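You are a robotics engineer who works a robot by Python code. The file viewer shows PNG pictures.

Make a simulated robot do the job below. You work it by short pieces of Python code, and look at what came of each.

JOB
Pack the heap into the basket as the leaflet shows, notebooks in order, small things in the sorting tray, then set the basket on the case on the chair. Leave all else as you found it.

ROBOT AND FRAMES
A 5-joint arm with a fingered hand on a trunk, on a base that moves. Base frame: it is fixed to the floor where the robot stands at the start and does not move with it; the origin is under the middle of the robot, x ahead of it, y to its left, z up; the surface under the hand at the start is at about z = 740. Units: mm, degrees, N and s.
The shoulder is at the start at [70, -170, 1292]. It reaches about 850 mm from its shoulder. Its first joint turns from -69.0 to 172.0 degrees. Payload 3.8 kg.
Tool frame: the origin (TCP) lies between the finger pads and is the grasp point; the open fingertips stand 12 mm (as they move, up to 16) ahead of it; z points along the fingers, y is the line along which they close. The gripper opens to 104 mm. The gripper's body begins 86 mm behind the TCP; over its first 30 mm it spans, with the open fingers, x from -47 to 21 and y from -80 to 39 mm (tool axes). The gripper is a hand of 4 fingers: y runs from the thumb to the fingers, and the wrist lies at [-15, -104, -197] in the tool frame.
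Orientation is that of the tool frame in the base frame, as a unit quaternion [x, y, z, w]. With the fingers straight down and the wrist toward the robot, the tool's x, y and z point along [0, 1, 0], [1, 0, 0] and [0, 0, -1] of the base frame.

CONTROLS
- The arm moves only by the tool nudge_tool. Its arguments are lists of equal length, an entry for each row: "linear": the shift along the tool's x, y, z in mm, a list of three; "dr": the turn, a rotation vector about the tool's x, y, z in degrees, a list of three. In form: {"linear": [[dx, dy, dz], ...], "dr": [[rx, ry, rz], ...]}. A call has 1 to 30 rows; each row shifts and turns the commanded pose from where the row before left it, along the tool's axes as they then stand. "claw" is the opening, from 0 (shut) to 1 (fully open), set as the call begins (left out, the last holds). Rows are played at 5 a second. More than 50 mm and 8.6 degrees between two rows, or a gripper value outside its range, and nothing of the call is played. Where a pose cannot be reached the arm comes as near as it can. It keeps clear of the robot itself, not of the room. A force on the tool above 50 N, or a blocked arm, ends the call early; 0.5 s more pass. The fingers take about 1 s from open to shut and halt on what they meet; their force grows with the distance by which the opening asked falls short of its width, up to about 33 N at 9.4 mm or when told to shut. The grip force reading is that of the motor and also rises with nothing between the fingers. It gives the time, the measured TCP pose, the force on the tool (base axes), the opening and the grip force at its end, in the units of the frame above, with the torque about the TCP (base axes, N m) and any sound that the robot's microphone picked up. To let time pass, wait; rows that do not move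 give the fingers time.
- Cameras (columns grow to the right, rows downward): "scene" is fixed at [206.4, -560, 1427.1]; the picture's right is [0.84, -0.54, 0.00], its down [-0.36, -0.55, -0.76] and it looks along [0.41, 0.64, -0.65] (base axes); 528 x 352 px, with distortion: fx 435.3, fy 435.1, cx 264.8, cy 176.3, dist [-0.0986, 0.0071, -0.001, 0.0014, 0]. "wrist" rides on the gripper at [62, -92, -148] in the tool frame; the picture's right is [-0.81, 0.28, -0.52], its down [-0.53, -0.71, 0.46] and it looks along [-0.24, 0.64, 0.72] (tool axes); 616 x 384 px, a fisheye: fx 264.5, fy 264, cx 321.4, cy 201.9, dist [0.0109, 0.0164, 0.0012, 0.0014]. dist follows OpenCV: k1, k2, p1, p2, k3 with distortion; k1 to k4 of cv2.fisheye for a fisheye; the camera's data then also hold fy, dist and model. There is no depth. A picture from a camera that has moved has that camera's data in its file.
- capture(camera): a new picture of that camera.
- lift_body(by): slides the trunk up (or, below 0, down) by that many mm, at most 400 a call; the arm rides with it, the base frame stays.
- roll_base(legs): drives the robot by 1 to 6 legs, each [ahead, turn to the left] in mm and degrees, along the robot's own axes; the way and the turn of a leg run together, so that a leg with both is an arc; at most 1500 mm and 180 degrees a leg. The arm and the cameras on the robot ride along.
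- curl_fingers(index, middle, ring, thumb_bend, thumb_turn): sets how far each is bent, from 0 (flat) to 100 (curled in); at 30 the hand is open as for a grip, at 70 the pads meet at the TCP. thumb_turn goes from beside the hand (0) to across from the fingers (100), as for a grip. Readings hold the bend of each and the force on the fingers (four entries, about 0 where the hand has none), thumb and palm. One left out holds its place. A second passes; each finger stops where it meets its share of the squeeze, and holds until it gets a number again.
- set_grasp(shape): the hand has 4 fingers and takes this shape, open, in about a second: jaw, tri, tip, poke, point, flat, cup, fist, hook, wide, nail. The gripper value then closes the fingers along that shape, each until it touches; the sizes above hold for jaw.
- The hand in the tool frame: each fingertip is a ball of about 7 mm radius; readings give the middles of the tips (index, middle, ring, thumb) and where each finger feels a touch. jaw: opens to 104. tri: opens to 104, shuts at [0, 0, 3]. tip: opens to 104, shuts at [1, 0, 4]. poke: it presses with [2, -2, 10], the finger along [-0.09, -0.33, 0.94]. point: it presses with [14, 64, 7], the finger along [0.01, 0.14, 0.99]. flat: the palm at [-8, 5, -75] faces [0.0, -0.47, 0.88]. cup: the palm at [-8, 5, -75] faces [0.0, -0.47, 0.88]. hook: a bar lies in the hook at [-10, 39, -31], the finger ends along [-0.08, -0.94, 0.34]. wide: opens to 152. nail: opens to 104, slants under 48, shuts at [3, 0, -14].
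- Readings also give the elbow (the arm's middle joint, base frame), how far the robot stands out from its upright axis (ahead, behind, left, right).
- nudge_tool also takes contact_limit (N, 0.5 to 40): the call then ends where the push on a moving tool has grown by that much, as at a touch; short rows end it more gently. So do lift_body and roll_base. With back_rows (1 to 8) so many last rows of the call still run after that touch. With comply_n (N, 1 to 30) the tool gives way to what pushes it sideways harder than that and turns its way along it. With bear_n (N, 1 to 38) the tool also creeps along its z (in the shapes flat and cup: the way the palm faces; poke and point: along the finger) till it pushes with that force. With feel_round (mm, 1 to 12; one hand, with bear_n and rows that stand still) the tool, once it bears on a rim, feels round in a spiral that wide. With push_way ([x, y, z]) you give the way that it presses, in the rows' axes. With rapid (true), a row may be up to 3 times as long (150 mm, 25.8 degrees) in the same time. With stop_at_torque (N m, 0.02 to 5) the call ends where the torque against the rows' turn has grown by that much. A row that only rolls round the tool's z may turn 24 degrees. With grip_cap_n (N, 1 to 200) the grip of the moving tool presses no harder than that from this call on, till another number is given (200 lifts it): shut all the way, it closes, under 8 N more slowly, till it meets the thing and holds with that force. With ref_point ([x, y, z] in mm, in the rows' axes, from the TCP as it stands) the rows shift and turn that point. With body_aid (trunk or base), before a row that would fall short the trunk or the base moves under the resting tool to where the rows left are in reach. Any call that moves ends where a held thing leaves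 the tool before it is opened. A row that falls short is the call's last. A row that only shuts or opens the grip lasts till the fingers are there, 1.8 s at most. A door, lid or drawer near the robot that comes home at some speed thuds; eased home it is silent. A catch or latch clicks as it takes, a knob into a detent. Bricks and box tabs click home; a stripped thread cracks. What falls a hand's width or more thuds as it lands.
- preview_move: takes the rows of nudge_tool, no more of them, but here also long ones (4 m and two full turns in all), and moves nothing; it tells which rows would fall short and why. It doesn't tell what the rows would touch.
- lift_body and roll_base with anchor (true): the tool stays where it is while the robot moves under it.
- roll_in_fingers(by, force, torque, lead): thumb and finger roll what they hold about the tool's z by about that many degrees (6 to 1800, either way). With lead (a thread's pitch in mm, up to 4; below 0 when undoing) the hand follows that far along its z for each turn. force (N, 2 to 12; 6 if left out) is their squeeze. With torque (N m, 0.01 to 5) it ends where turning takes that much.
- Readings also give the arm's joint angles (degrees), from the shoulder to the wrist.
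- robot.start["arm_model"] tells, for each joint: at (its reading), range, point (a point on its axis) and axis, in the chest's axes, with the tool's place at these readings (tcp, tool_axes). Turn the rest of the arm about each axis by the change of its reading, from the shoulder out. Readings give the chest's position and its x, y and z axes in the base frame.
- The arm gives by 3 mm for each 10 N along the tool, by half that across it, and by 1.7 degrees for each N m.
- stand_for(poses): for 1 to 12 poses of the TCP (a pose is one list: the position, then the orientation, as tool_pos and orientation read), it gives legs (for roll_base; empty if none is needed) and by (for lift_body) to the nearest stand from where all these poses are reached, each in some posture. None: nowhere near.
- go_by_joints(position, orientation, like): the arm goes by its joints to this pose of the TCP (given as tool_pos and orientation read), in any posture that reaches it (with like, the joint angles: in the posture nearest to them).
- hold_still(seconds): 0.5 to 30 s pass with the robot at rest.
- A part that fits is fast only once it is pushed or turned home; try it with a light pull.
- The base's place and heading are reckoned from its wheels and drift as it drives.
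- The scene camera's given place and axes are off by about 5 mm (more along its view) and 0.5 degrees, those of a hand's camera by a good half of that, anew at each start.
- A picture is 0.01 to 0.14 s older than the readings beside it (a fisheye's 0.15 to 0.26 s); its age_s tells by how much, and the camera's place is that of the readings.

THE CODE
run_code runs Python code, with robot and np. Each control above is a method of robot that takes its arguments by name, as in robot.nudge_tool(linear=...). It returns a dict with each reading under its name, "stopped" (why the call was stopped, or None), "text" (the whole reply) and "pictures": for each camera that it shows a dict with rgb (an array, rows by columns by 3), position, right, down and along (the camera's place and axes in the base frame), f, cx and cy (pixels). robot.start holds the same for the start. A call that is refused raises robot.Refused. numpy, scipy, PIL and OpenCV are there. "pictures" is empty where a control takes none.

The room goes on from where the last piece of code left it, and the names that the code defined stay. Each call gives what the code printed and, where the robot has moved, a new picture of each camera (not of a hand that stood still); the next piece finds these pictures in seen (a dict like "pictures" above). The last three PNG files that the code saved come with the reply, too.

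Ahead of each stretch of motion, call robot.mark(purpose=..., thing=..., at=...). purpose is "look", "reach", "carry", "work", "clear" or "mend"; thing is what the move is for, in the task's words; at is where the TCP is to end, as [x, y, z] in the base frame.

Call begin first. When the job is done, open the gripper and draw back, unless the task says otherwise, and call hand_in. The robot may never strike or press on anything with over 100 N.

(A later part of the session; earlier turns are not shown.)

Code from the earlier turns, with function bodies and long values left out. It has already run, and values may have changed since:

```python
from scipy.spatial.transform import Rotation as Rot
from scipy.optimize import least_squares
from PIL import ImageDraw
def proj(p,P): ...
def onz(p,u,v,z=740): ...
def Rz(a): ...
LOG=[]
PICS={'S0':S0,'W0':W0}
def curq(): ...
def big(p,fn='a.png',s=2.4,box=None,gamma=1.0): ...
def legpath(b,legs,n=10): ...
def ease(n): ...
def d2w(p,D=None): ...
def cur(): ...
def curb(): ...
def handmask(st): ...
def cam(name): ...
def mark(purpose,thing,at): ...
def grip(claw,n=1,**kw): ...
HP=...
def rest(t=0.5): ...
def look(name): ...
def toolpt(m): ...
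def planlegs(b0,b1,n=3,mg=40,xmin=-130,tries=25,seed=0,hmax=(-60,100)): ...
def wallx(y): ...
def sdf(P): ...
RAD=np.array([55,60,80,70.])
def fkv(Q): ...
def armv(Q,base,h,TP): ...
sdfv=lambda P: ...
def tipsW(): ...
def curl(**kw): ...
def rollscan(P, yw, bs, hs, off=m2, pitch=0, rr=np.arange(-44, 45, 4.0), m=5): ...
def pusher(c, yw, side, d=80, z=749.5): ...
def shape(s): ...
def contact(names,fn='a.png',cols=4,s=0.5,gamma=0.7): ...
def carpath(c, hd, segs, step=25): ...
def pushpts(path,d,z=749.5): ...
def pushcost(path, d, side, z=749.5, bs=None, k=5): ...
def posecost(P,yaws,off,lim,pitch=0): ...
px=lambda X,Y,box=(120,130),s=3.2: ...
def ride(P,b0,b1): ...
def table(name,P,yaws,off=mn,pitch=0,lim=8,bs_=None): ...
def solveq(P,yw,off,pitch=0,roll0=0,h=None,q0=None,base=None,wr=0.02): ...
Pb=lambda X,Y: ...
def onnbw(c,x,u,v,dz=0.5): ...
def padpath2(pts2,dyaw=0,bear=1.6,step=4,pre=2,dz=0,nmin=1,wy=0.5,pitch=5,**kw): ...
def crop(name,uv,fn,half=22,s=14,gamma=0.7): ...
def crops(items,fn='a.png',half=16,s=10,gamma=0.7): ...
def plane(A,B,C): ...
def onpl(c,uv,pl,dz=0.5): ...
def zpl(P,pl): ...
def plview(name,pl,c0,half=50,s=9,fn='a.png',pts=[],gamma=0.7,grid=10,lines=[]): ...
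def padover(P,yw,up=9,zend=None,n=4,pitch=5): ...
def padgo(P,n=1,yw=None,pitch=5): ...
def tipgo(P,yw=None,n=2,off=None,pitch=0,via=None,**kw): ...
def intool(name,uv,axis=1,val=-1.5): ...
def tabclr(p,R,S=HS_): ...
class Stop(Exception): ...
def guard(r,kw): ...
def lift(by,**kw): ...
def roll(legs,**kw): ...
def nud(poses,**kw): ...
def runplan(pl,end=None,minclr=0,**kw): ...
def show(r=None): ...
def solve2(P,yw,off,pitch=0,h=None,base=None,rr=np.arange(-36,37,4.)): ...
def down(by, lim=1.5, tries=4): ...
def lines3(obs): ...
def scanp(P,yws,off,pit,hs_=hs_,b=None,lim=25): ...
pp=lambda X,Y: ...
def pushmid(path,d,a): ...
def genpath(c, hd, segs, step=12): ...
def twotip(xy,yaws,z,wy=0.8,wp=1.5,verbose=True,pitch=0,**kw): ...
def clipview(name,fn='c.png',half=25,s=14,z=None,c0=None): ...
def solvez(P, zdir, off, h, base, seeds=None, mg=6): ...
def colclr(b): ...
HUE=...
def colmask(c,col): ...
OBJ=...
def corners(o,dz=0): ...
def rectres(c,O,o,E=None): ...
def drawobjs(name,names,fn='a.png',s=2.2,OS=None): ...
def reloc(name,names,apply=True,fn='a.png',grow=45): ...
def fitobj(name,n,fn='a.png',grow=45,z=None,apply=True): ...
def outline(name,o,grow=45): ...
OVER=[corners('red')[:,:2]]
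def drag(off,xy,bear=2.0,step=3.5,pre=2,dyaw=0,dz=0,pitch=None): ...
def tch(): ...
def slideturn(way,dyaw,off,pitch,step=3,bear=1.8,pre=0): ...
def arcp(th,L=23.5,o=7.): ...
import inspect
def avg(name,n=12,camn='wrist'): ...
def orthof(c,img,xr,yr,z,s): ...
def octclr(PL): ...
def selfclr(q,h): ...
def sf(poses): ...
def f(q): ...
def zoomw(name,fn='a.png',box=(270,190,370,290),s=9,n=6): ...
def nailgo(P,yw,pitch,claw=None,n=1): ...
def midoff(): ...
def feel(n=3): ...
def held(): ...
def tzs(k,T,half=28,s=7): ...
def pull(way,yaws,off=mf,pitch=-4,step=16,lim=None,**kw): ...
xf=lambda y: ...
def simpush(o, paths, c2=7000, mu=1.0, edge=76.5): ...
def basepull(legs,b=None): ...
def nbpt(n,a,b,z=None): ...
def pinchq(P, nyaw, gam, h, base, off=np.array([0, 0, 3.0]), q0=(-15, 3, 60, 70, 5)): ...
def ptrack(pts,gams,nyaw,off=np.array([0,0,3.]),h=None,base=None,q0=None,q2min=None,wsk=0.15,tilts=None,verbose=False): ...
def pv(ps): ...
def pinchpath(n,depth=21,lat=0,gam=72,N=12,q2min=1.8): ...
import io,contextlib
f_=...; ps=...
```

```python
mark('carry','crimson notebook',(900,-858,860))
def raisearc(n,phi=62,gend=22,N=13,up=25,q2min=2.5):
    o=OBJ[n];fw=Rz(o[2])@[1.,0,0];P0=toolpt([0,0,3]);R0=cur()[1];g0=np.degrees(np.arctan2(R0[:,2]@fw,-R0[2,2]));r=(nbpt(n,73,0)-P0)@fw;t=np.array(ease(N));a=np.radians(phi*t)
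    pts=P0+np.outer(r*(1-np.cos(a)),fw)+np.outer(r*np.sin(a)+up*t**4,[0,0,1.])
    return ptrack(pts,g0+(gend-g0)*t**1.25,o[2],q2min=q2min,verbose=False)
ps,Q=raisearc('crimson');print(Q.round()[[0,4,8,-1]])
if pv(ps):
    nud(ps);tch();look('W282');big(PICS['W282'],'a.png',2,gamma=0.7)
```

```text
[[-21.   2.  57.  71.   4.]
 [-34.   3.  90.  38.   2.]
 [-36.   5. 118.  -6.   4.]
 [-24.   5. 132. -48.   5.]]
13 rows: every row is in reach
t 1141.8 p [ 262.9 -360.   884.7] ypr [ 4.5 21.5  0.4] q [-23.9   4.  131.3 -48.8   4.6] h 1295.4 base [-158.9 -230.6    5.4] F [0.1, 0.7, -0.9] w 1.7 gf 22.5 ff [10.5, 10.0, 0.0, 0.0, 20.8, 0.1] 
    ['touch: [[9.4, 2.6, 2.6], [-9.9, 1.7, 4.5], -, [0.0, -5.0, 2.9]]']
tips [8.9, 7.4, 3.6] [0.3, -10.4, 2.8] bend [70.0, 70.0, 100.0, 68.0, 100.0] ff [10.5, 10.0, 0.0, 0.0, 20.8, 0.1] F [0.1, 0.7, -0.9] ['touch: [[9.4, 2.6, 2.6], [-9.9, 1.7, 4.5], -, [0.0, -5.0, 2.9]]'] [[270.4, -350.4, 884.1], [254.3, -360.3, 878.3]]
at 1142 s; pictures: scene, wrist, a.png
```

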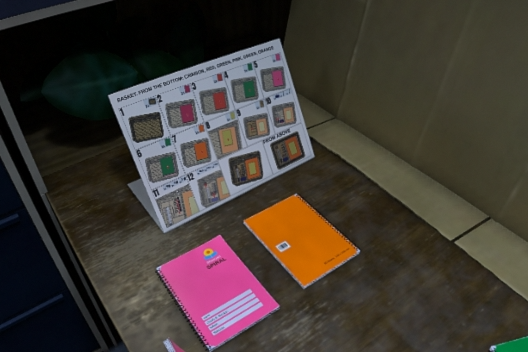

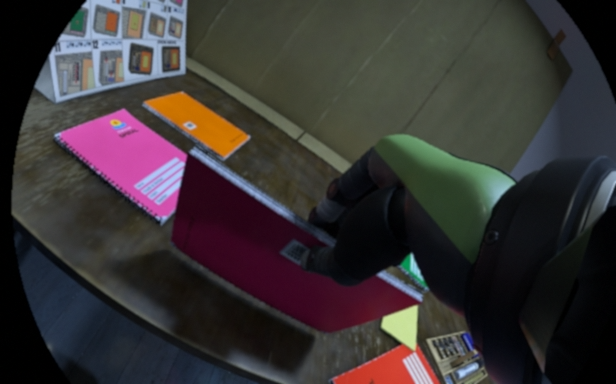

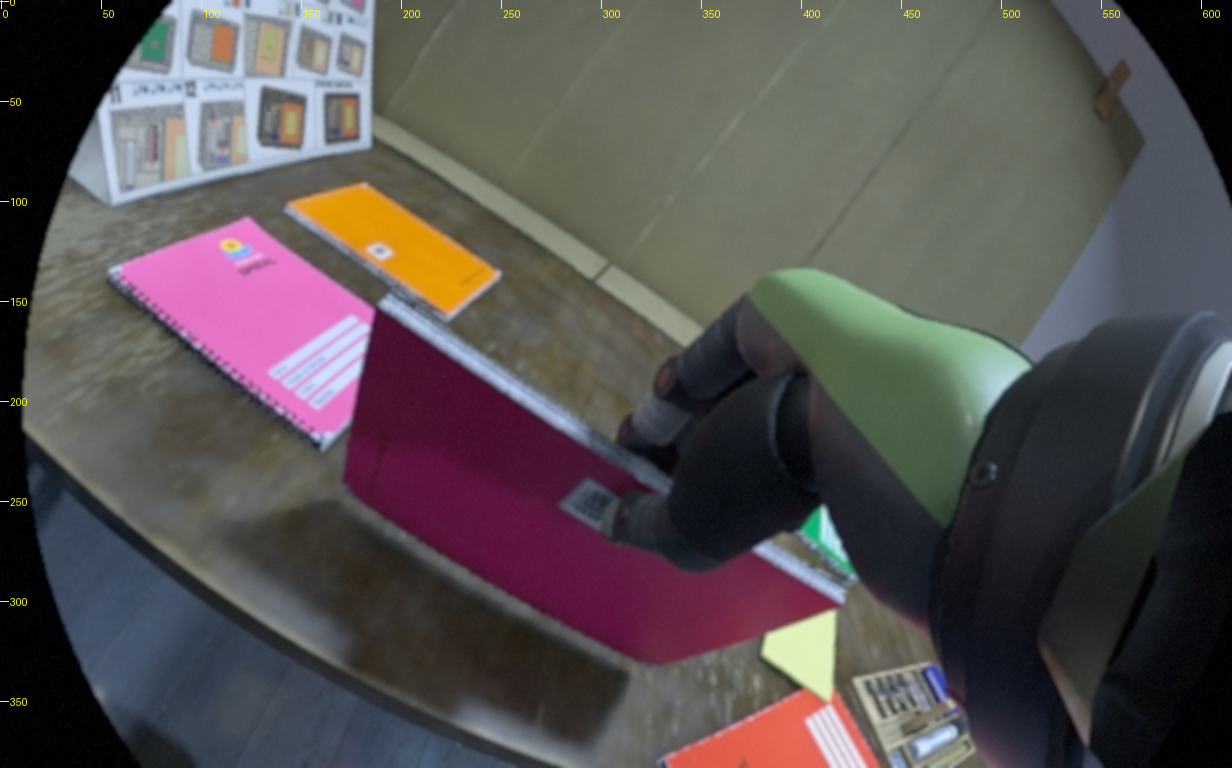

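```python
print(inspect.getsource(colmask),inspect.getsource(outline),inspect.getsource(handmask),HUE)
def nbin(x,W=145.7,Lg=206.5):
    # underside's corners in the tool frame: x=(lat,y,depth,spin,lean,twist); order: top-left, bottom-left, bottom-right, top-right
    R=Rot.from_euler('YXZ',x[3:6],degrees=True).as_matrix();return np.array([[x[0],x[1],0]+R@[a*Lg/2,0,-x[2]+b*W] for a,b in ((1,0),(1,1),(-1,1),(-1,0))])
def stpose(name):
    st=PICS[name]['st'];D=PICS[name]['DR'];return d2w(st['tool_pos'],D),Rz(D[2])@Rot.from_quat(st['orientation']).as_matrix()
def fitin(name,px,x0=(0,-5,15,0,0,0)):
    c=cam(name);p,R=stpose(name);px=np.array(px,float);ok=np.isfinite(px[:,0])
    r=least_squares(lambda x:np.r_[(proj(c,p+nbin(x)@R.T)-px)[ok].ravel(),(x[1]+5)*0.5],x0);print(r.x,r.fun.round(1));return r.x
NI=fitin('W282',[(189.5,153),(171.5,241),(328,332),(420,303)]);print(nbin(NI).round(1));p,R=cur();print((p+nbin(NI)@R.T).round())
```

```text
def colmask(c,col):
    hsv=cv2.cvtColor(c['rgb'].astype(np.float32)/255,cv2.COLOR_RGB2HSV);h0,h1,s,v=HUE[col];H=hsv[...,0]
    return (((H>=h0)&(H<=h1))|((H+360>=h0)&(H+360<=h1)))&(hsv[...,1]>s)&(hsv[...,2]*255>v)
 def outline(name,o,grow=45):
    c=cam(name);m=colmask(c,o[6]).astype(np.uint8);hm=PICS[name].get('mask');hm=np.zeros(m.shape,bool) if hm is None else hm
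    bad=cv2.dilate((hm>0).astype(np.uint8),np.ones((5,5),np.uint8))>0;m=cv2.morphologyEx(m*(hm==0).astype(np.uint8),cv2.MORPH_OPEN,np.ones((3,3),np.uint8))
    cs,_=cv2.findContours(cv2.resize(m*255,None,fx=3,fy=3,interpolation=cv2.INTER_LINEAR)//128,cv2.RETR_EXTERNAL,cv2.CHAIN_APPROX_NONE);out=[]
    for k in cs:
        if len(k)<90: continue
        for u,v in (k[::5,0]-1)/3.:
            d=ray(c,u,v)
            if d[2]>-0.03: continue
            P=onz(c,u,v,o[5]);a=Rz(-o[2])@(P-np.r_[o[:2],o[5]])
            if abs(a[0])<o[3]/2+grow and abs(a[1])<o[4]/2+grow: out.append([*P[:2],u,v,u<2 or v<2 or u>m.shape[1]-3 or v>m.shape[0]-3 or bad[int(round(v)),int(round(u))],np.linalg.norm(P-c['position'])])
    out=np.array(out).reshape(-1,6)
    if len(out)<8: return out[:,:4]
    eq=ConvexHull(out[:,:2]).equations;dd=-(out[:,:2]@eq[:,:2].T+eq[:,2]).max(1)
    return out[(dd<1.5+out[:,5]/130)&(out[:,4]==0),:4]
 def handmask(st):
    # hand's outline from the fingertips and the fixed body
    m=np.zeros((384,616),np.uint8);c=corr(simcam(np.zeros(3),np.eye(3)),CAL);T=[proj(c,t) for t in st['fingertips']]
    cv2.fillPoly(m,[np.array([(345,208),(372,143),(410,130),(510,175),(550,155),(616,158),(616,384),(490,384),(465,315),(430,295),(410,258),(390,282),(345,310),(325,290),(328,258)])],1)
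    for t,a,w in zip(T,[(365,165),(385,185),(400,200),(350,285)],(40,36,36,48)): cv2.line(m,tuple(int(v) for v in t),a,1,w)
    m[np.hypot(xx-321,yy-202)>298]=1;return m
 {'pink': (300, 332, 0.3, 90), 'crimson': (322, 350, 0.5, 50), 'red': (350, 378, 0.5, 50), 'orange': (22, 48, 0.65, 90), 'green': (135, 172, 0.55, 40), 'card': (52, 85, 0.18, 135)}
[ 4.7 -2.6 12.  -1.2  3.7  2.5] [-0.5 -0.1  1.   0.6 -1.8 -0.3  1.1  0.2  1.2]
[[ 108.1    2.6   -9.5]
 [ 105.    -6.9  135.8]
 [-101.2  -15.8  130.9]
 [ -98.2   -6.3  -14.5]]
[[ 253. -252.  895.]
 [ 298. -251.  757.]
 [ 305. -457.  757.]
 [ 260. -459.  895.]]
at 1142 s; pictures: none, as the robot has not moved
```

```python
bB=np.array([150,-728,1.5]);print(OVER,colclr(bB),wallx(np.array([-760,-858,-960.])))
for n in (2,3):
    try: L=planlegs(curb(),bB,n=n,mg=40,xmin=-170,hmax=(-110,60),tries=10)
    except Exception as e: print(n,'none')
NBT=np.vstack([HP,nbin(NI),nbin(NI)[[1,2]].mean(0)])
for b in legpath(curb(),L,n=3):
    H,A,p,R=armv(curq()[None],b,1375,NBT);print(b.round(),p[0].round(),round(sdfv(H).min()),round((sdfv(A)-RAD).min()),round(colclr(b)))
```

```text
[array([[ 253.4, -477.4],
       [ 383.7, -637.7],
       [ 270.6, -729.6],
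       [ 140.3, -569.3]])] 46.78049483823034 [1008. 1008. 1008.]
2 none
legs [[-13.3, -67.3], [400.9, -13.5], [235.1, 76.9]] cost 4.44 via [[-170.0, -225.0, -62.0], [-24.0, -597.0, -75.0], [150.0, -728.0, 2.0]] col 40
[-159. -231.    5.] [ 264. -360.  965.] 83 310 363
[-163. -230.  -17.] [ 178. -511.  965.] 82 319 371
[-167. -228.  -39.] [  42. -618.  965.] 81 366 318
[-170. -225.  -62.] [-125. -664.  965.] 163 441 274
[-112. -345.  -66.] [-102. -787.  965.] 154 417 217
[ -63. -469.  -71.] [ -88. -911.  965.] 225 401 170
[ -24. -597.  -75.] [  -83. -1035.   965.] 223 381 70
[  12. -666.  -50.] [  148. -1087.   965.] 97 339 59
[  74. -713.  -24.] [  378. -1033.   965.] 87 293 40
[ 150. -728.    2.] [ 563. -885.  965.] 38 252 47
at 1142 s; pictures: none, as the robot has not moved
```

```python
print(onz(cam('W279'),366,325,0),onz(cam('W279'),366,335,0),onz(cam('W269'),243,350,0),onz(cam('W269'),239,358,0),onz(cam('W272'),213,355,0))
big(PICS['W269'],'a.png',6,box=(200,310,340,384),gamma=0.6);big(PICS['W279'],'b.png',6,box=(340,290,440,360),gamma=0.6)
print([ (r['clock'],r['robot x, y, heading']) for r in LOG if 'robot x, y, heading' in r and r['robot x, y, heading'][1]<-500][::15])
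```

```text
[ 379.8 -987.4    0. ] [ 336.1 -999.6    0. ] [ 374.8 -976.5    0. ] [ 341.  -984.8    0. ] [ 346.5 -989.1    0. ]
[(531.1, [-4.9, -509.4, 24.0]), (550.5, [-8.0, -509.8, 51.1]), (569.9, [-8.1, -509.8, 51.1]), (592.2, [-8.1, -509.8, 51.1]), (607.4, [-8.0, -509.7, 51.1]), (626.5, [-7.9, -509.6, 51.2]), (646.2, [-7.9, -509.6, 51.2]), (673.2, [-7.9, -509.6, 51.2]), (691.1, [-7.9, -509.6, 51.1]), (715.5, [-7.9, -509.6, 51.1]), (733.9, [-7.9, -509.6, 51.2]), (751.8, [-7.9, -509.6, 51.2]), (781.2, [-7.9, -509.6, 51.2]), (811.6, [-7.9, -509.6, 51.2]), (836.9, [-7.9, -509.6, 51.2])]
at 1142 s; pictures: a.png, b.png
```

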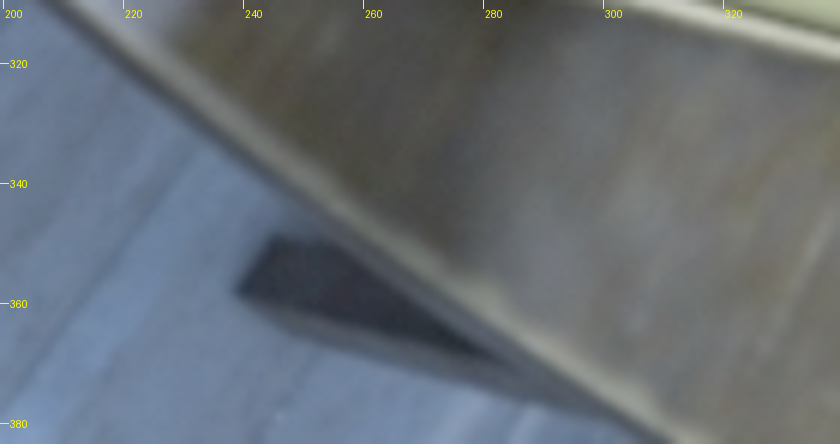

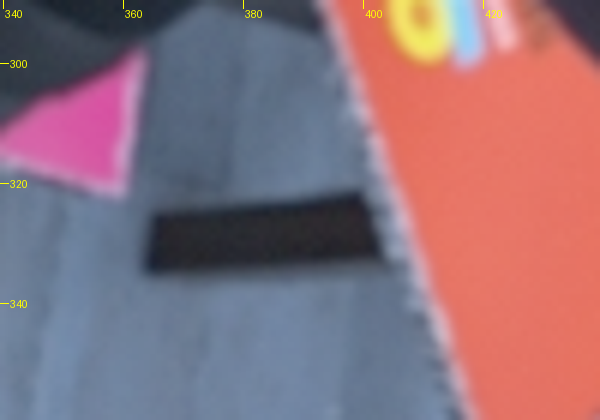

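```python
_colclr0=colclr
def legclr(b):
    P=(np.array([[332,-975.],[385,-970],[336,-1028]])-b[:2])@Rz(b[2])[:2,:2];x,y=np.abs(P[:,0]),np.abs(P[:,1])
    d=np.maximum(np.maximum(x-272,y-272),(x+y-385)/np.sqrt(2));w=np.hypot(np.maximum(0,x-105),np.maximum(0,y-309));return min(d.min(),w.min())
def colclr(b): return min(_colclr0(b),legclr(np.array(b,float)))
bB=np.array([138,-714,1.0]);print(_colclr0(bB),legclr(bB))
L=planlegs(curb(),bB,n=3,mg=45,xmin=-170,hmax=(-110,60),tries=10)
lift(85);roll(L);tch()
look('W283');big(PICS['W283'],'b.png',2,gamma=0.7);E=reloc('W283',['g1','g2','card','red'],apply=False,fn='a.png',grow=35)
```

```text
46.03115977577083 48.621645198675836
legs [[-13.2, -66.1], [374.7, -17.2], [243.9, 78.9]] cost 4.39 via [[-170.0, -225.0, -61.0], [-38.0, -574.0, -78.0], [138.0, -714.0, 1.0]] col 44
t 1143.9 p [ 262.6 -360.6  967.2] ypr [ 4.5 21.5  0.4] q [-24.    4.  131.2 -48.6   4.5] h 1380.9 base [-160.5 -231.5    5.4] F [0.0, 0.8, -1.4] w 1.0 gf 22.2 ff [11.0, 9.7, 0.1, 0.1, 20.9, 0.0] 
    ['touch: [[9.1, 2.5, 3.2], [-10.7, 2.0, 4.2], -, [0.4, -4.7, 3.4]]']
t 1152.6 p [ 577.5 -867.   968.7] ypr [ 1.2 21.6  0.4] q [-24.    4.  131.5 -48.8   4.5] h 1379.7 base [ 163.9 -714.     2.1] F [0.8, 0.3, 0.1] w 2.8 gf 21.7 ff [9.7, 9.4, 0.0, 0.0, 19.2, 0.0] 
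    ['touch: [[6.7, 2.3, 2.8], [-14.5, 1.6, 3.0], -, [-2.9, -5.1, 3.1]]']
tips [6.9, 7.3, 3.0] [-3.4, -10.7, 2.9] bend [70.0, 70.0, 100.0, 68.0, 100.0] ff [9.7, 9.4, 0.0, 0.0, 19.2, 0.0] F [0.8, 0.3, 0.1] ['touch: [[6.7, 2.3, 2.8], [-14.5, 1.6, 3.0], -, [-2.9, -5.1, 3.1]]'] [[585.3, -860.0, 968.6], [568.7, -870.6, 962.0]]
reloc shift [-14.7  14.3   0.4] at [ 690.7 -636.3] inliers {'g1': 103, 'g2': 137} 0.54
at 1153 s; pictures: scene, wrist, b.png, a.png
```

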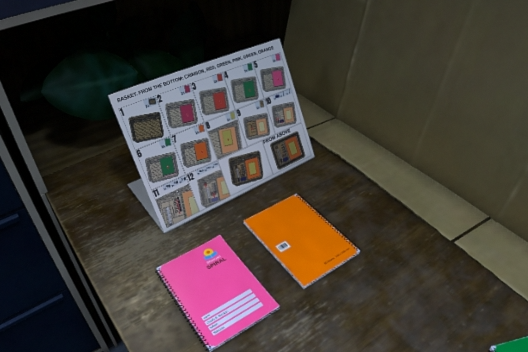

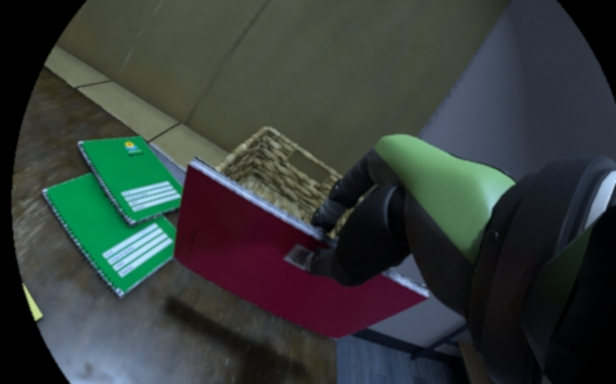

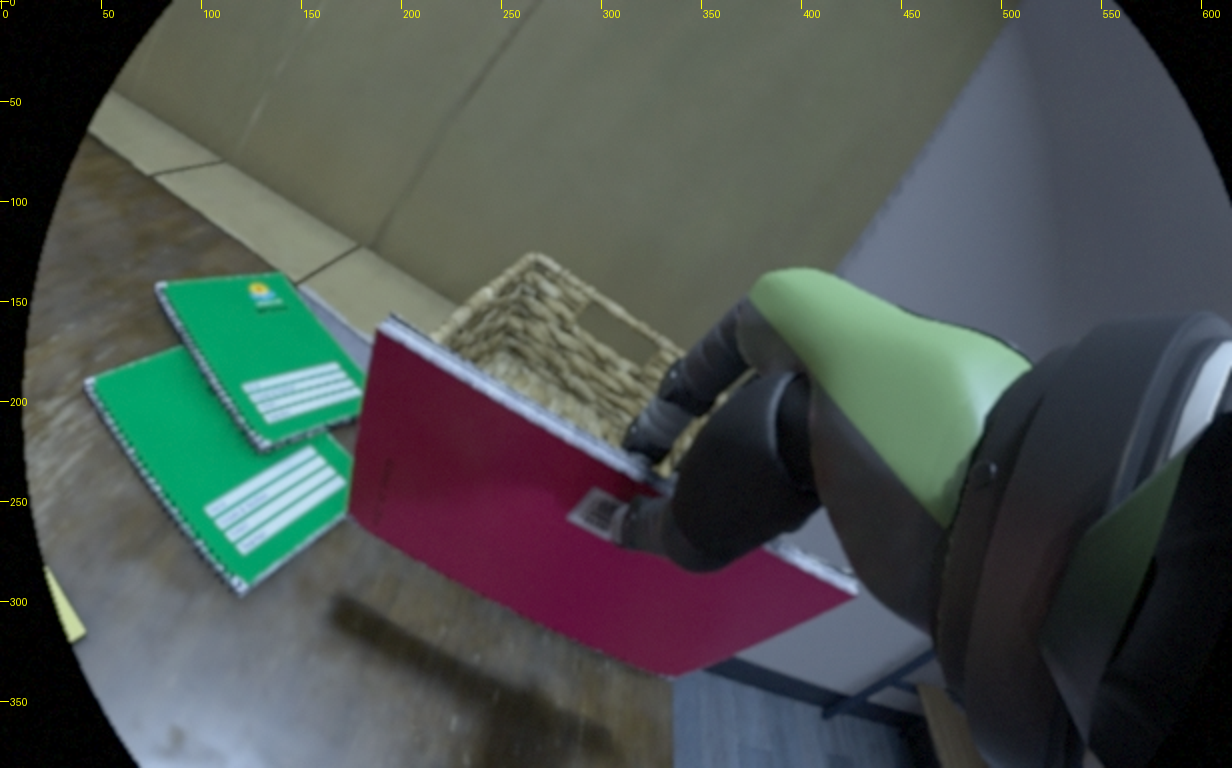

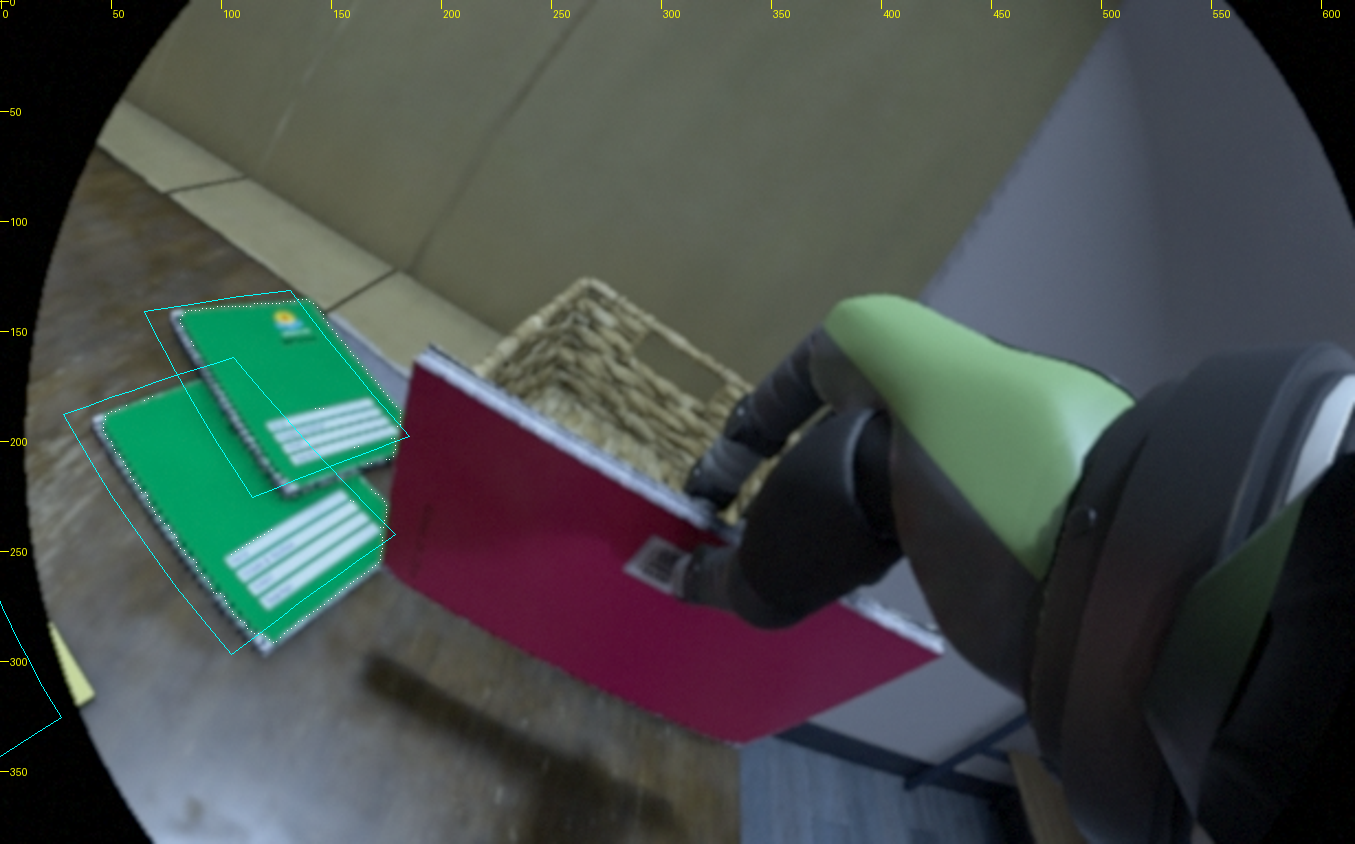

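```python
for nm in ('W269','W272','W207'):
    for n in ('g1','g2'): fitobj(nm,n,fn=None,grow=12,apply=False)
def drawl(name,segs,fn='a.png',s=2.2,box=None,gamma=0.7,cols=None,c=None):
    c=cam(name) if c is None else c;im=big(PICS[name],fn,s,box=box,gamma=gamma);d=ImageDraw.Draw(im,'RGBA');bx=box or (0,0)
    for i,(a,b) in enumerate(segs):
        P=np.linspace(a,b,14);ok=(P-c['position'])@c['along']>-50;uv=(proj(c,P[ok])+0.5-bx[:2])*s
        if len(uv)>1: d.line([tuple(u) for u in uv],fill=(cols[i] if cols else (0,255,255,200)))
    im.save(fn);return im
def loop(P): return [(P[i],P[(i+1)%len(P)]) for i in range(len(P))]
BK=dict(c=np.array([826,-858.]),yaw=0.8,fl=(147.5,108.5,752),rim=(171,134.5,872))
def bkpt(a,b,z): return np.r_[BK['c'],0]+Rz(BK['yaw'])@[a,b,z]
def bksegs():
    F=[bkpt(a*BK['fl'][0],b*BK['fl'][1],BK['fl'][2]) for a,b in ((1,1),(1,-1),(-1,-1),(-1,1))];T=[bkpt(a*BK['rim'][0],b*BK['rim'][1],BK['rim'][2]) for a,b in ((1,1),(1,-1),(-1,-1),(-1,1))]
    return loop(F)+loop(T)+list(zip(F,T))
vis_=[]
for k in PICS:
    if k[0]!='W' or 'st' not in PICS[k] or 'DR' not in PICS[k]: continue
    c=cam(k);P=np.array([826,-858,800.]);d=P-c['position'];uv=proj(c,P)
    if d@c['along']>0 and 30<uv[0]<580 and 20<uv[1]<370 and not PICS[k].get('mask',np.zeros((384,616)))[int(uv[1]),int(uv[0])]: vis_.append((k,PICS[k]['st']['clock'],c['position'].round().tolist(),uv.round().tolist()))
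print(vis_)
```

```text
g1 [ 738.3 -588.6  -14.3] moved [-12.7  -3.6   4.7] n 96 inl 0.83
g2 [ 648.4 -638.1  -12.5] moved [-3.6 -7.1  0.5] n 70 inl 0.9
g1 [ 735.5 -587.5  -13.2] moved [-15.5  -2.5   5.8] n 76 inl 0.78
g2 [ 647.  -637.4  -13. ] moved [-5.  -6.4 -0. ] n 68 inl 0.81
g1 [ 737.1 -588.3  -14.6] moved [-13.9  -3.3   4.4] n 169 inl 0.74
g2 [ 647.8 -638.   -12.3] moved [-4.2 -7.   0.7] n 108 inl 0.73
[('W1', 2.3, [364.0, -441.0, 1034.0], [275.0, 179.0]), ('W2', 4.1, [454.0, -473.0, 1111.0], [355.0, 303.0]), ('W33', 128.6, [536.0, -555.0, 897.0], [474.0, 123.0]), ('W35', 135.7, [617.0, -529.0, 943.0], [324.0, 47.0]), ('W36', 137.9, [622.0, -533.0, 903.0], [336.0, 24.0]), ('W37', 141.6, [623.0, -531.0, 904.0], [335.0, 25.0]), ('W40', 150.0, [600.0, -533.0, 921.0], [335.0, 36.0]), ('W41', 152.8, [572.0, -526.0, 896.0], [391.0, 63.0]), ('W42', 156.6, [573.0, -527.0, 883.0], [397.0, 59.0]), ('W49a', 177.6, [481.0, -703.0, 1061.0], [223.0, 109.0]), ('W49', 180.1, [481.0, -704.0, 935.0], [229.0, 37.0]), ('W51', 186.6, [483.0, -699.0, 977.0], [225.0, 60.0]), ('W72', 274.1, [509.0, -659.0, 902.0], [408.0, 73.0]), ('W77', 297.1, [623.0, -476.0, 922.0], [374.0, 69.0]), ('W78', 299.4, [624.0, -476.0, 909.0], [379.0, 64.0]), ('W79', 299.4, [624.0, -476.0, 909.0], [379.0, 64.0]), ('W80', 301.2, [635.0, -472.0, 904.0], [383.0, 61.0]), ('W82', 306.7, [624.0, -482.0, 926.0], [378.0, 61.0]), ('W83', 308.8, [625.0, -485.0, 914.0], [383.0, 57.0]), ('W84', 309.3, [625.0, -484.0, 914.0], [383.0, 57.0]), ('W85', 311.4, [623.0, -485.0, 912.0], [382.0, 56.0]), ('W86', 313.3, [624.0, -483.0, 914.0], [383.0, 56.0]), ('W87', 316.4, [624.0, -484.0, 946.0], [371.0, 70.0]), ('W88', 319.7, [459.0, -470.0, 910.0], [458.0, 135.0]), ('W89', 321.6, [459.0, -470.0, 897.0], [463.0, 131.0]), ('W90',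 324.7, [497.0, -447.0, 895.0], [467.0, 144.0]), ('W91', 327.9, [507.0, -463.0, 894.0], [457.0, 140.0]), ('W92', 329.8, [515.0, -448.0, 893.0], [465.0, 146.0]), ('W93', 332.3, [516.0, -429.0, 895.0], [475.0, 154.0]), ('W100', 359.9, [635.0, -444.0, 928.0], [358.0, 80.0]), ('W101', 363.3, [637.0, -446.0, 899.0], [370.0, 67.0]), ('W126', 464.1, [532.0, -757.0, 993.0], [196.0, 34.0]), ('W127', 471.4, [802.0, -815.0, 1204.0], [221.0, 346.0]), ('W128', 473.8, [802.0, -814.0, 1093.0], [235.0, 344.0]), ('W128b', 473.8, [802.0, -814.0, 1093.0], [235.0, 344.0]), ('W141', 512.8, [753.0, -365.0, 983.0], [476.0, 360.0]), ('W158', 590.2, [473.0, -483.0, 922.0], [396.0, 63.0]), ('W159', 595.7, [474.0, -484.0, 967.0], [379.0, 79.0]), ('W160', 598.2, [482.0, -470.0, 910.0], [395.0, 55.0]), ('W161', 601.7, [486.0, -470.0, 900.0], [401.0, 52.0]), ('W162', 603.2, [486.0, -470.0, 926.0], [390.0, 60.0]), ('W168', 626.5, [488.0, -502.0, 924.0], [479.0, 152.0]), ('W169', 630.8, [487.0, -508.0, 903.0], [492.0, 147.0]), ('W207', 799.6, [454.0, -478.0, 932.0], [391.0, 55.0]), ('W208', 807.1, [501.0, -399.0, 913.0], [471.0, 96.0]), ('W229', 895.6, [80.0, -303.0, 911.0], [394.0, 62.0]), ('W236', 942.6, [81.0, -292.0, 882.0], [457.0, 140.0]), ('W237', 947.1, [77.0, -298.0, 865.0], [458.0, 135.0]), ('W238', 952.0, [64.0, -293.0, 865.0], [458.0, 134.0]), ('W268', 1075.2, [-163.0, -573.0, 1005.0], [442.0, 99.0]), ('W277', 1116.1, [205.0, -290.0, 904.0], [533.0, 142.0]), ('W279', 1124.6, [115.0, -310.0, 978.0], [506.0, 137.0]), ('W280', 1135.6, [12.0, -322.0, 706.0], [395.0, 312.0]), ('W281', 1138.8, [10.0, -324.0, 705.0], [393.0, 315.0]), ('W283', 1153.1, [431.0, -810.0, 1075.0], [273.0, 216.0])]
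at 1153 s; pictures: none, as the robot has not moved
```

```python
OBJ['g1'][:3]=[737.3,-588.3,-14.2];OBJ['g2'][:3]=[647.8,-638,-12.5]
E=reloc('W283',['g1','g2'],apply=True,fn='a.png',grow=35)
drawl('W283',bksegs(),'a.png',s=4,box=(150,90,480,350))
drawl('W128',bksegs(),'b.png');drawl('W127',bksegs(),'c.png')
```

```text
reloc shift [-19.3   7.7   1.2] at [ 691.  -635.6] inliers {'g1': 97, 'g2': 137} 0.64
base [ 146.3 -717.     3.3]
at 1153 s; pictures: a.png, b.png, c.png
```

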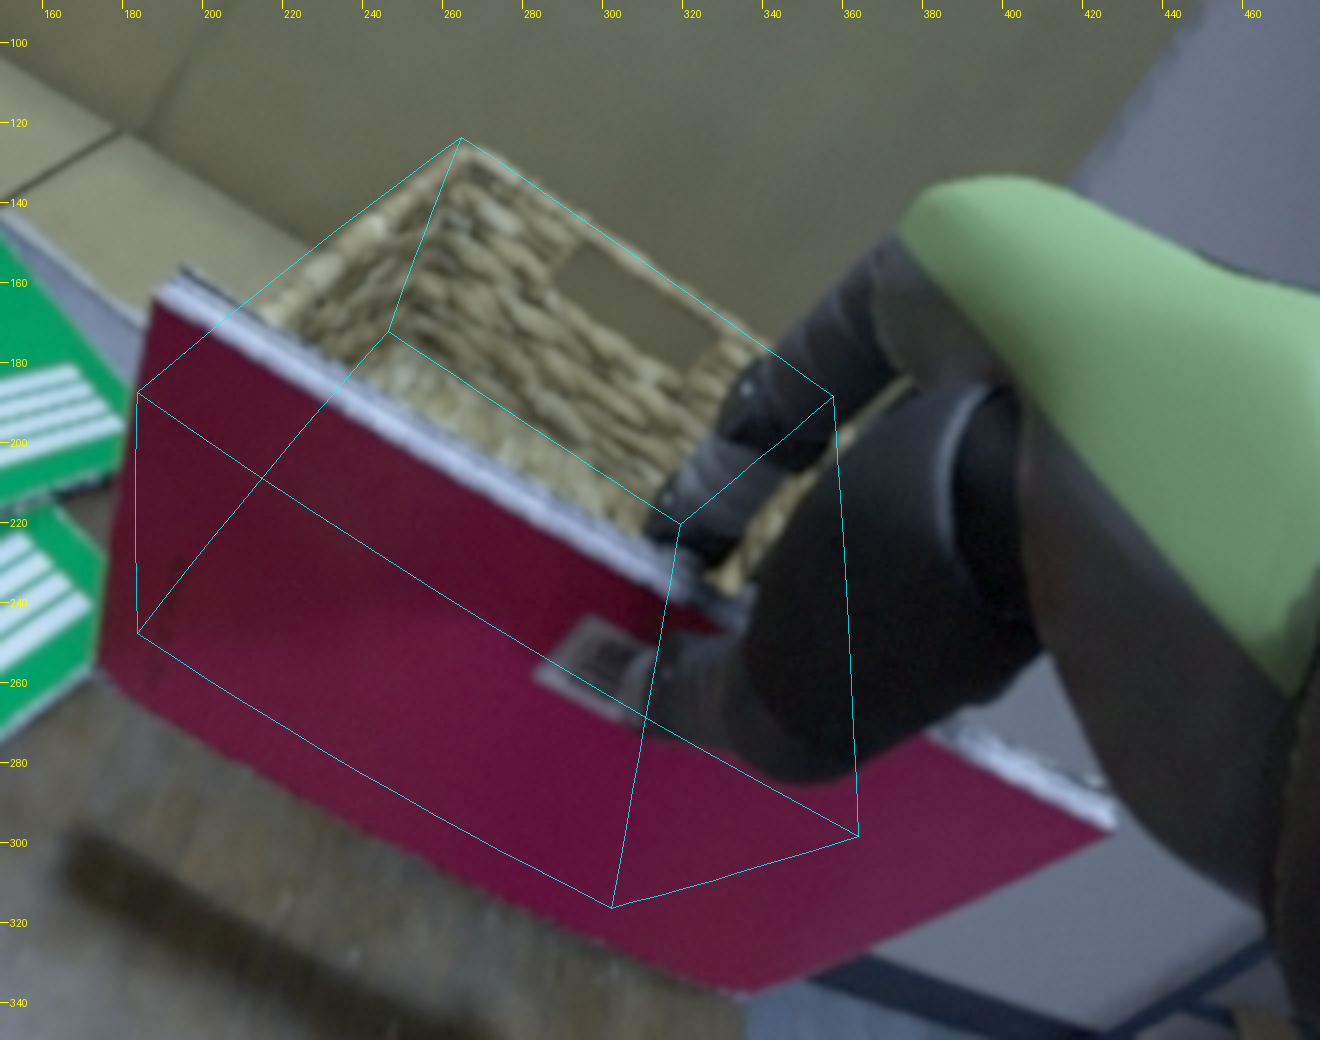

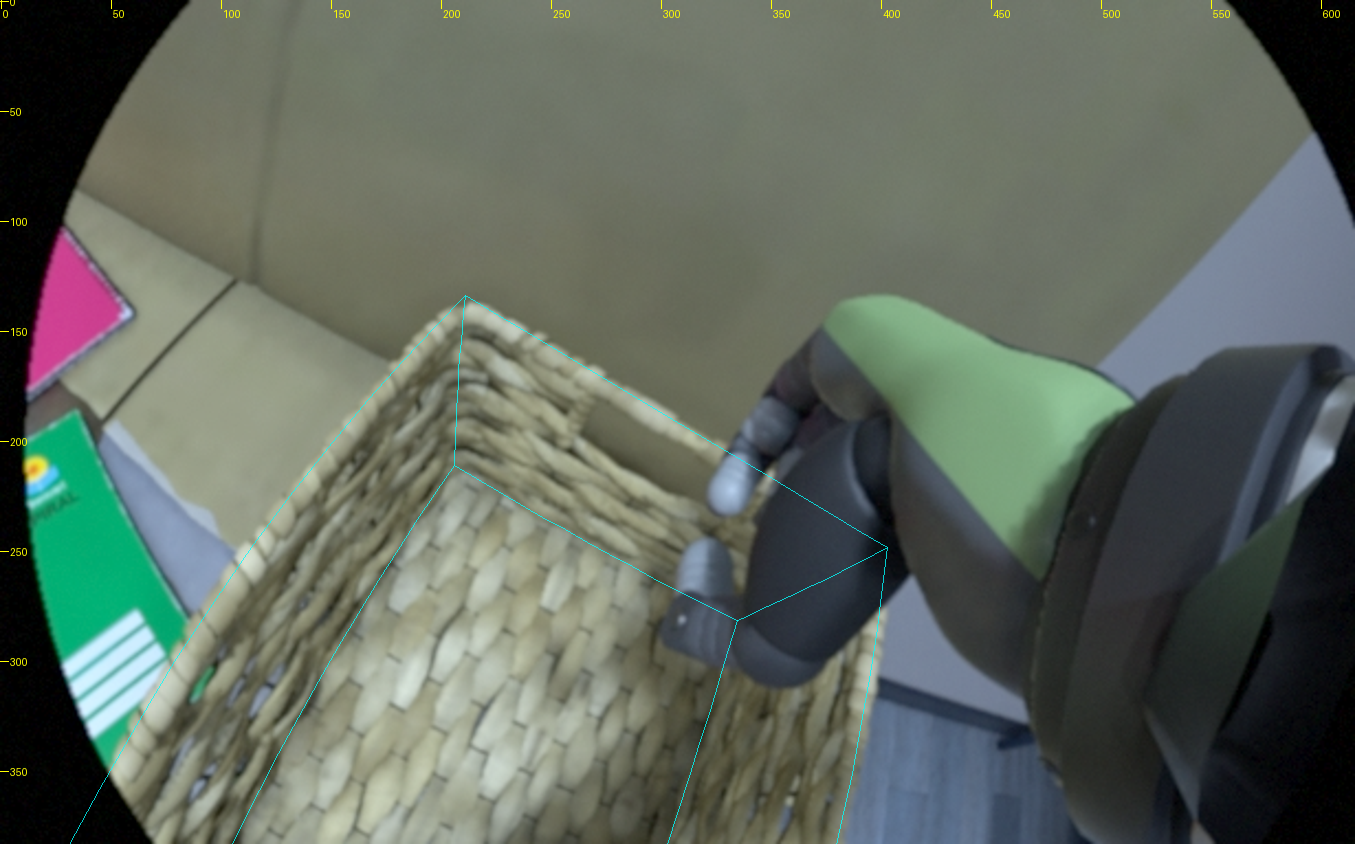

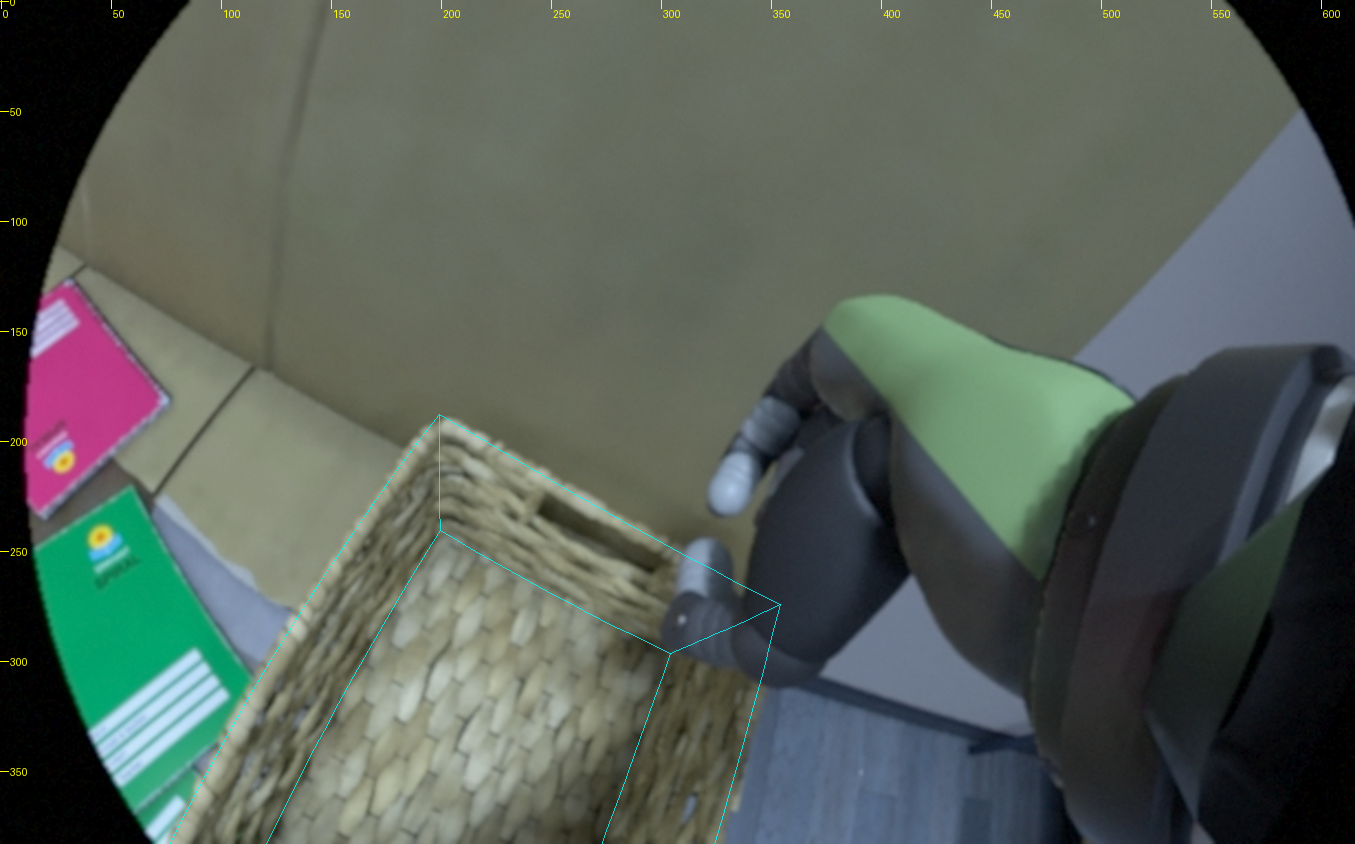

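```python
NI=fitin('W283',[(187.5,164),(173,257),(336,338.5),(428,297)],NI);p,R=cur();print((p+nbin(NI)@R.T).round())
def bezpath(ctrl,N):
    ctrl=np.array(ctrl,float);n=len(ctrl)-1;from math import comb
    u=np.linspace(0,1,200);B=sum(comb(n,k)*(u**k*(1-u)**(n-k))[:,None]*ctrl[k] for k in range(n+1));S=np.r_[0,np.cumsum(np.linalg.norm(np.diff(B,axis=0),axis=1))];s=np.array(ease(N))*S[-1]
    return np.stack([np.interp(s,S,B[:,k]) for k in range(3)],1),s/S[-1]
P0=toolpt([0,0,3]);pts,t=bezpath([P0,P0+[-5,0,110],(700,-860,1045),(905,-860,1032)],12)
ps,Q=ptrack(pts,21.6+(25-21.6)*t,0.8,wsk=0.05,verbose=True)
print([(p+nbin(NI)@R.T)[1:3].mean(0).round()[[0,2]].tolist() for p,R in ps]);pv(ps)
```

```text
[ 2.7 -2.5 13.5 -4.5  7.6 -0. ] [-0.4 -0.4  0.6  0.9 -1.  -0.6  0.6  0.6  1.2]
[[ 555. -755.  974.]
 [ 591. -764.  833.]
 [ 595. -970.  847.]
 [ 559. -961.  988.]]
  q [-23.2   4.1 134.2 -52.2   4.2] err 0.0 gam 21.7 tilt 0.0 skew 1.9
  q [-19.9   4.3 137.9 -59.    4.5] err 0.0 gam 22.0 tilt 0.0 skew 1.6
  q [-12.7   4.2 137.7 -65.7   4.5] err 0.0 gam 22.3 tilt 0.0 skew 1.1
  q [ -5.6   3.9 133.4 -68.2   4.3] err 0.0 gam 22.6 tilt 0.0 skew 0.7
  q [  0.5   3.7 127.3 -68.    4.1] err 0.0 gam 23.0 tilt 0.0 skew 0.4
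  q [  6.1   3.6 120.3 -66.2   3.9] err 0.0 gam 23.3 tilt 0.0 skew 0.2
  q [ 11.4   3.4 112.6 -63.5   3.6] err 0.0 gam 23.6 tilt 0.0 skew 0.0
  q [ 16.7   3.2 104.2 -60.    3.3] err 0.0 gam 24.0 tilt 0.0 skew -0.1
  q [ 22.    3.1  95.1 -55.9   3.1] err 0.0 gam 24.3 tilt -0.0 skew -0.2
  q [ 27.7   3.   85.  -51.2   2.8] err 0.0 gam 24.6 tilt -0.0 skew -0.2
  q [ 32.7   2.9  75.9 -46.8   2.5] err 0.0 gam 24.9 tilt -0.0 skew -0.3
  q [ 35.3   2.8  70.9 -44.3   2.4] err 0.0 gam 25.0 tilt -0.0 skew -0.3
[[593.0, 855.0], [602.0, 883.0], [631.0, 907.0], [667.0, 917.0], [705.0, 921.0], [743.0, 920.0], [781.0, 919.0], [819.0, 916.0], [857.0, 913.0], [895.0, 911.0], [926.0, 909.0], [941.0, 908.0]]
12 rows: every row is in reach
at 1153 s; pictures: scene, wrist
```

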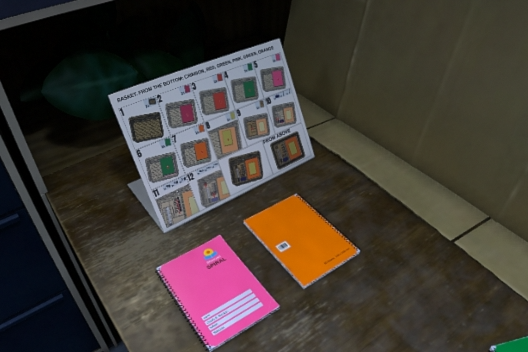

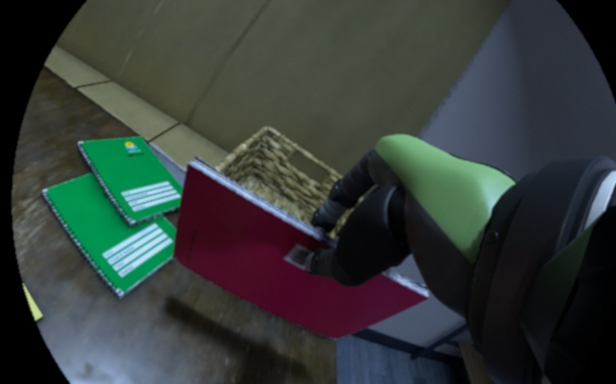

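```python
ps,Q=ptrack(pts,21.6+(30-21.6)*t,0.8,wsk=0.05)
if pv(ps): nud(ps)
rest();p=avg('W284',6);drawl('W284',bksegs(),'a.png');tch()
```

```text
12 rows: every row is in reach
t 1156.1 p [ 905.6 -859.8 1036. ] ypr [ 1.  29.7 -0.4] q [ 32.9   2.9  72.  -38.2   2.3] h 1379.7 base [ 146.2 -716.9    3.3] F [-0.1, 0.4, -1.1] w 3.1 gf 22.0 ff [10.9, 10.0, 0.0, 0.0, 21.2, 0.0] 
    ['touch: [[6.7, 0.7, 2.3], [-13.6, 1.7, 3.6], -, [-4.4, -6.7, 3.3]]']
diff 1.9302568091630592
tips [6.0, 5.1, 3.3] [-3.0, -11.4, 2.2] bend [71.0, 70.0, 100.0, 68.0, 100.0] ff [10.4, 9.8, 0.1, 0.1, 20.7, 0.0] F [0.9, -0.1, -0.4] ['touch: [[6.5, 0.5, 2.0], [-11.8, 2.1, 3.3], -, [-2.9, -6.6, 2.6]]'] [[911.6, -854.0, 1035.5], [896.9, -863.3, 1028.2]]
at 1157 s; pictures: scene, wrist, a.png
```

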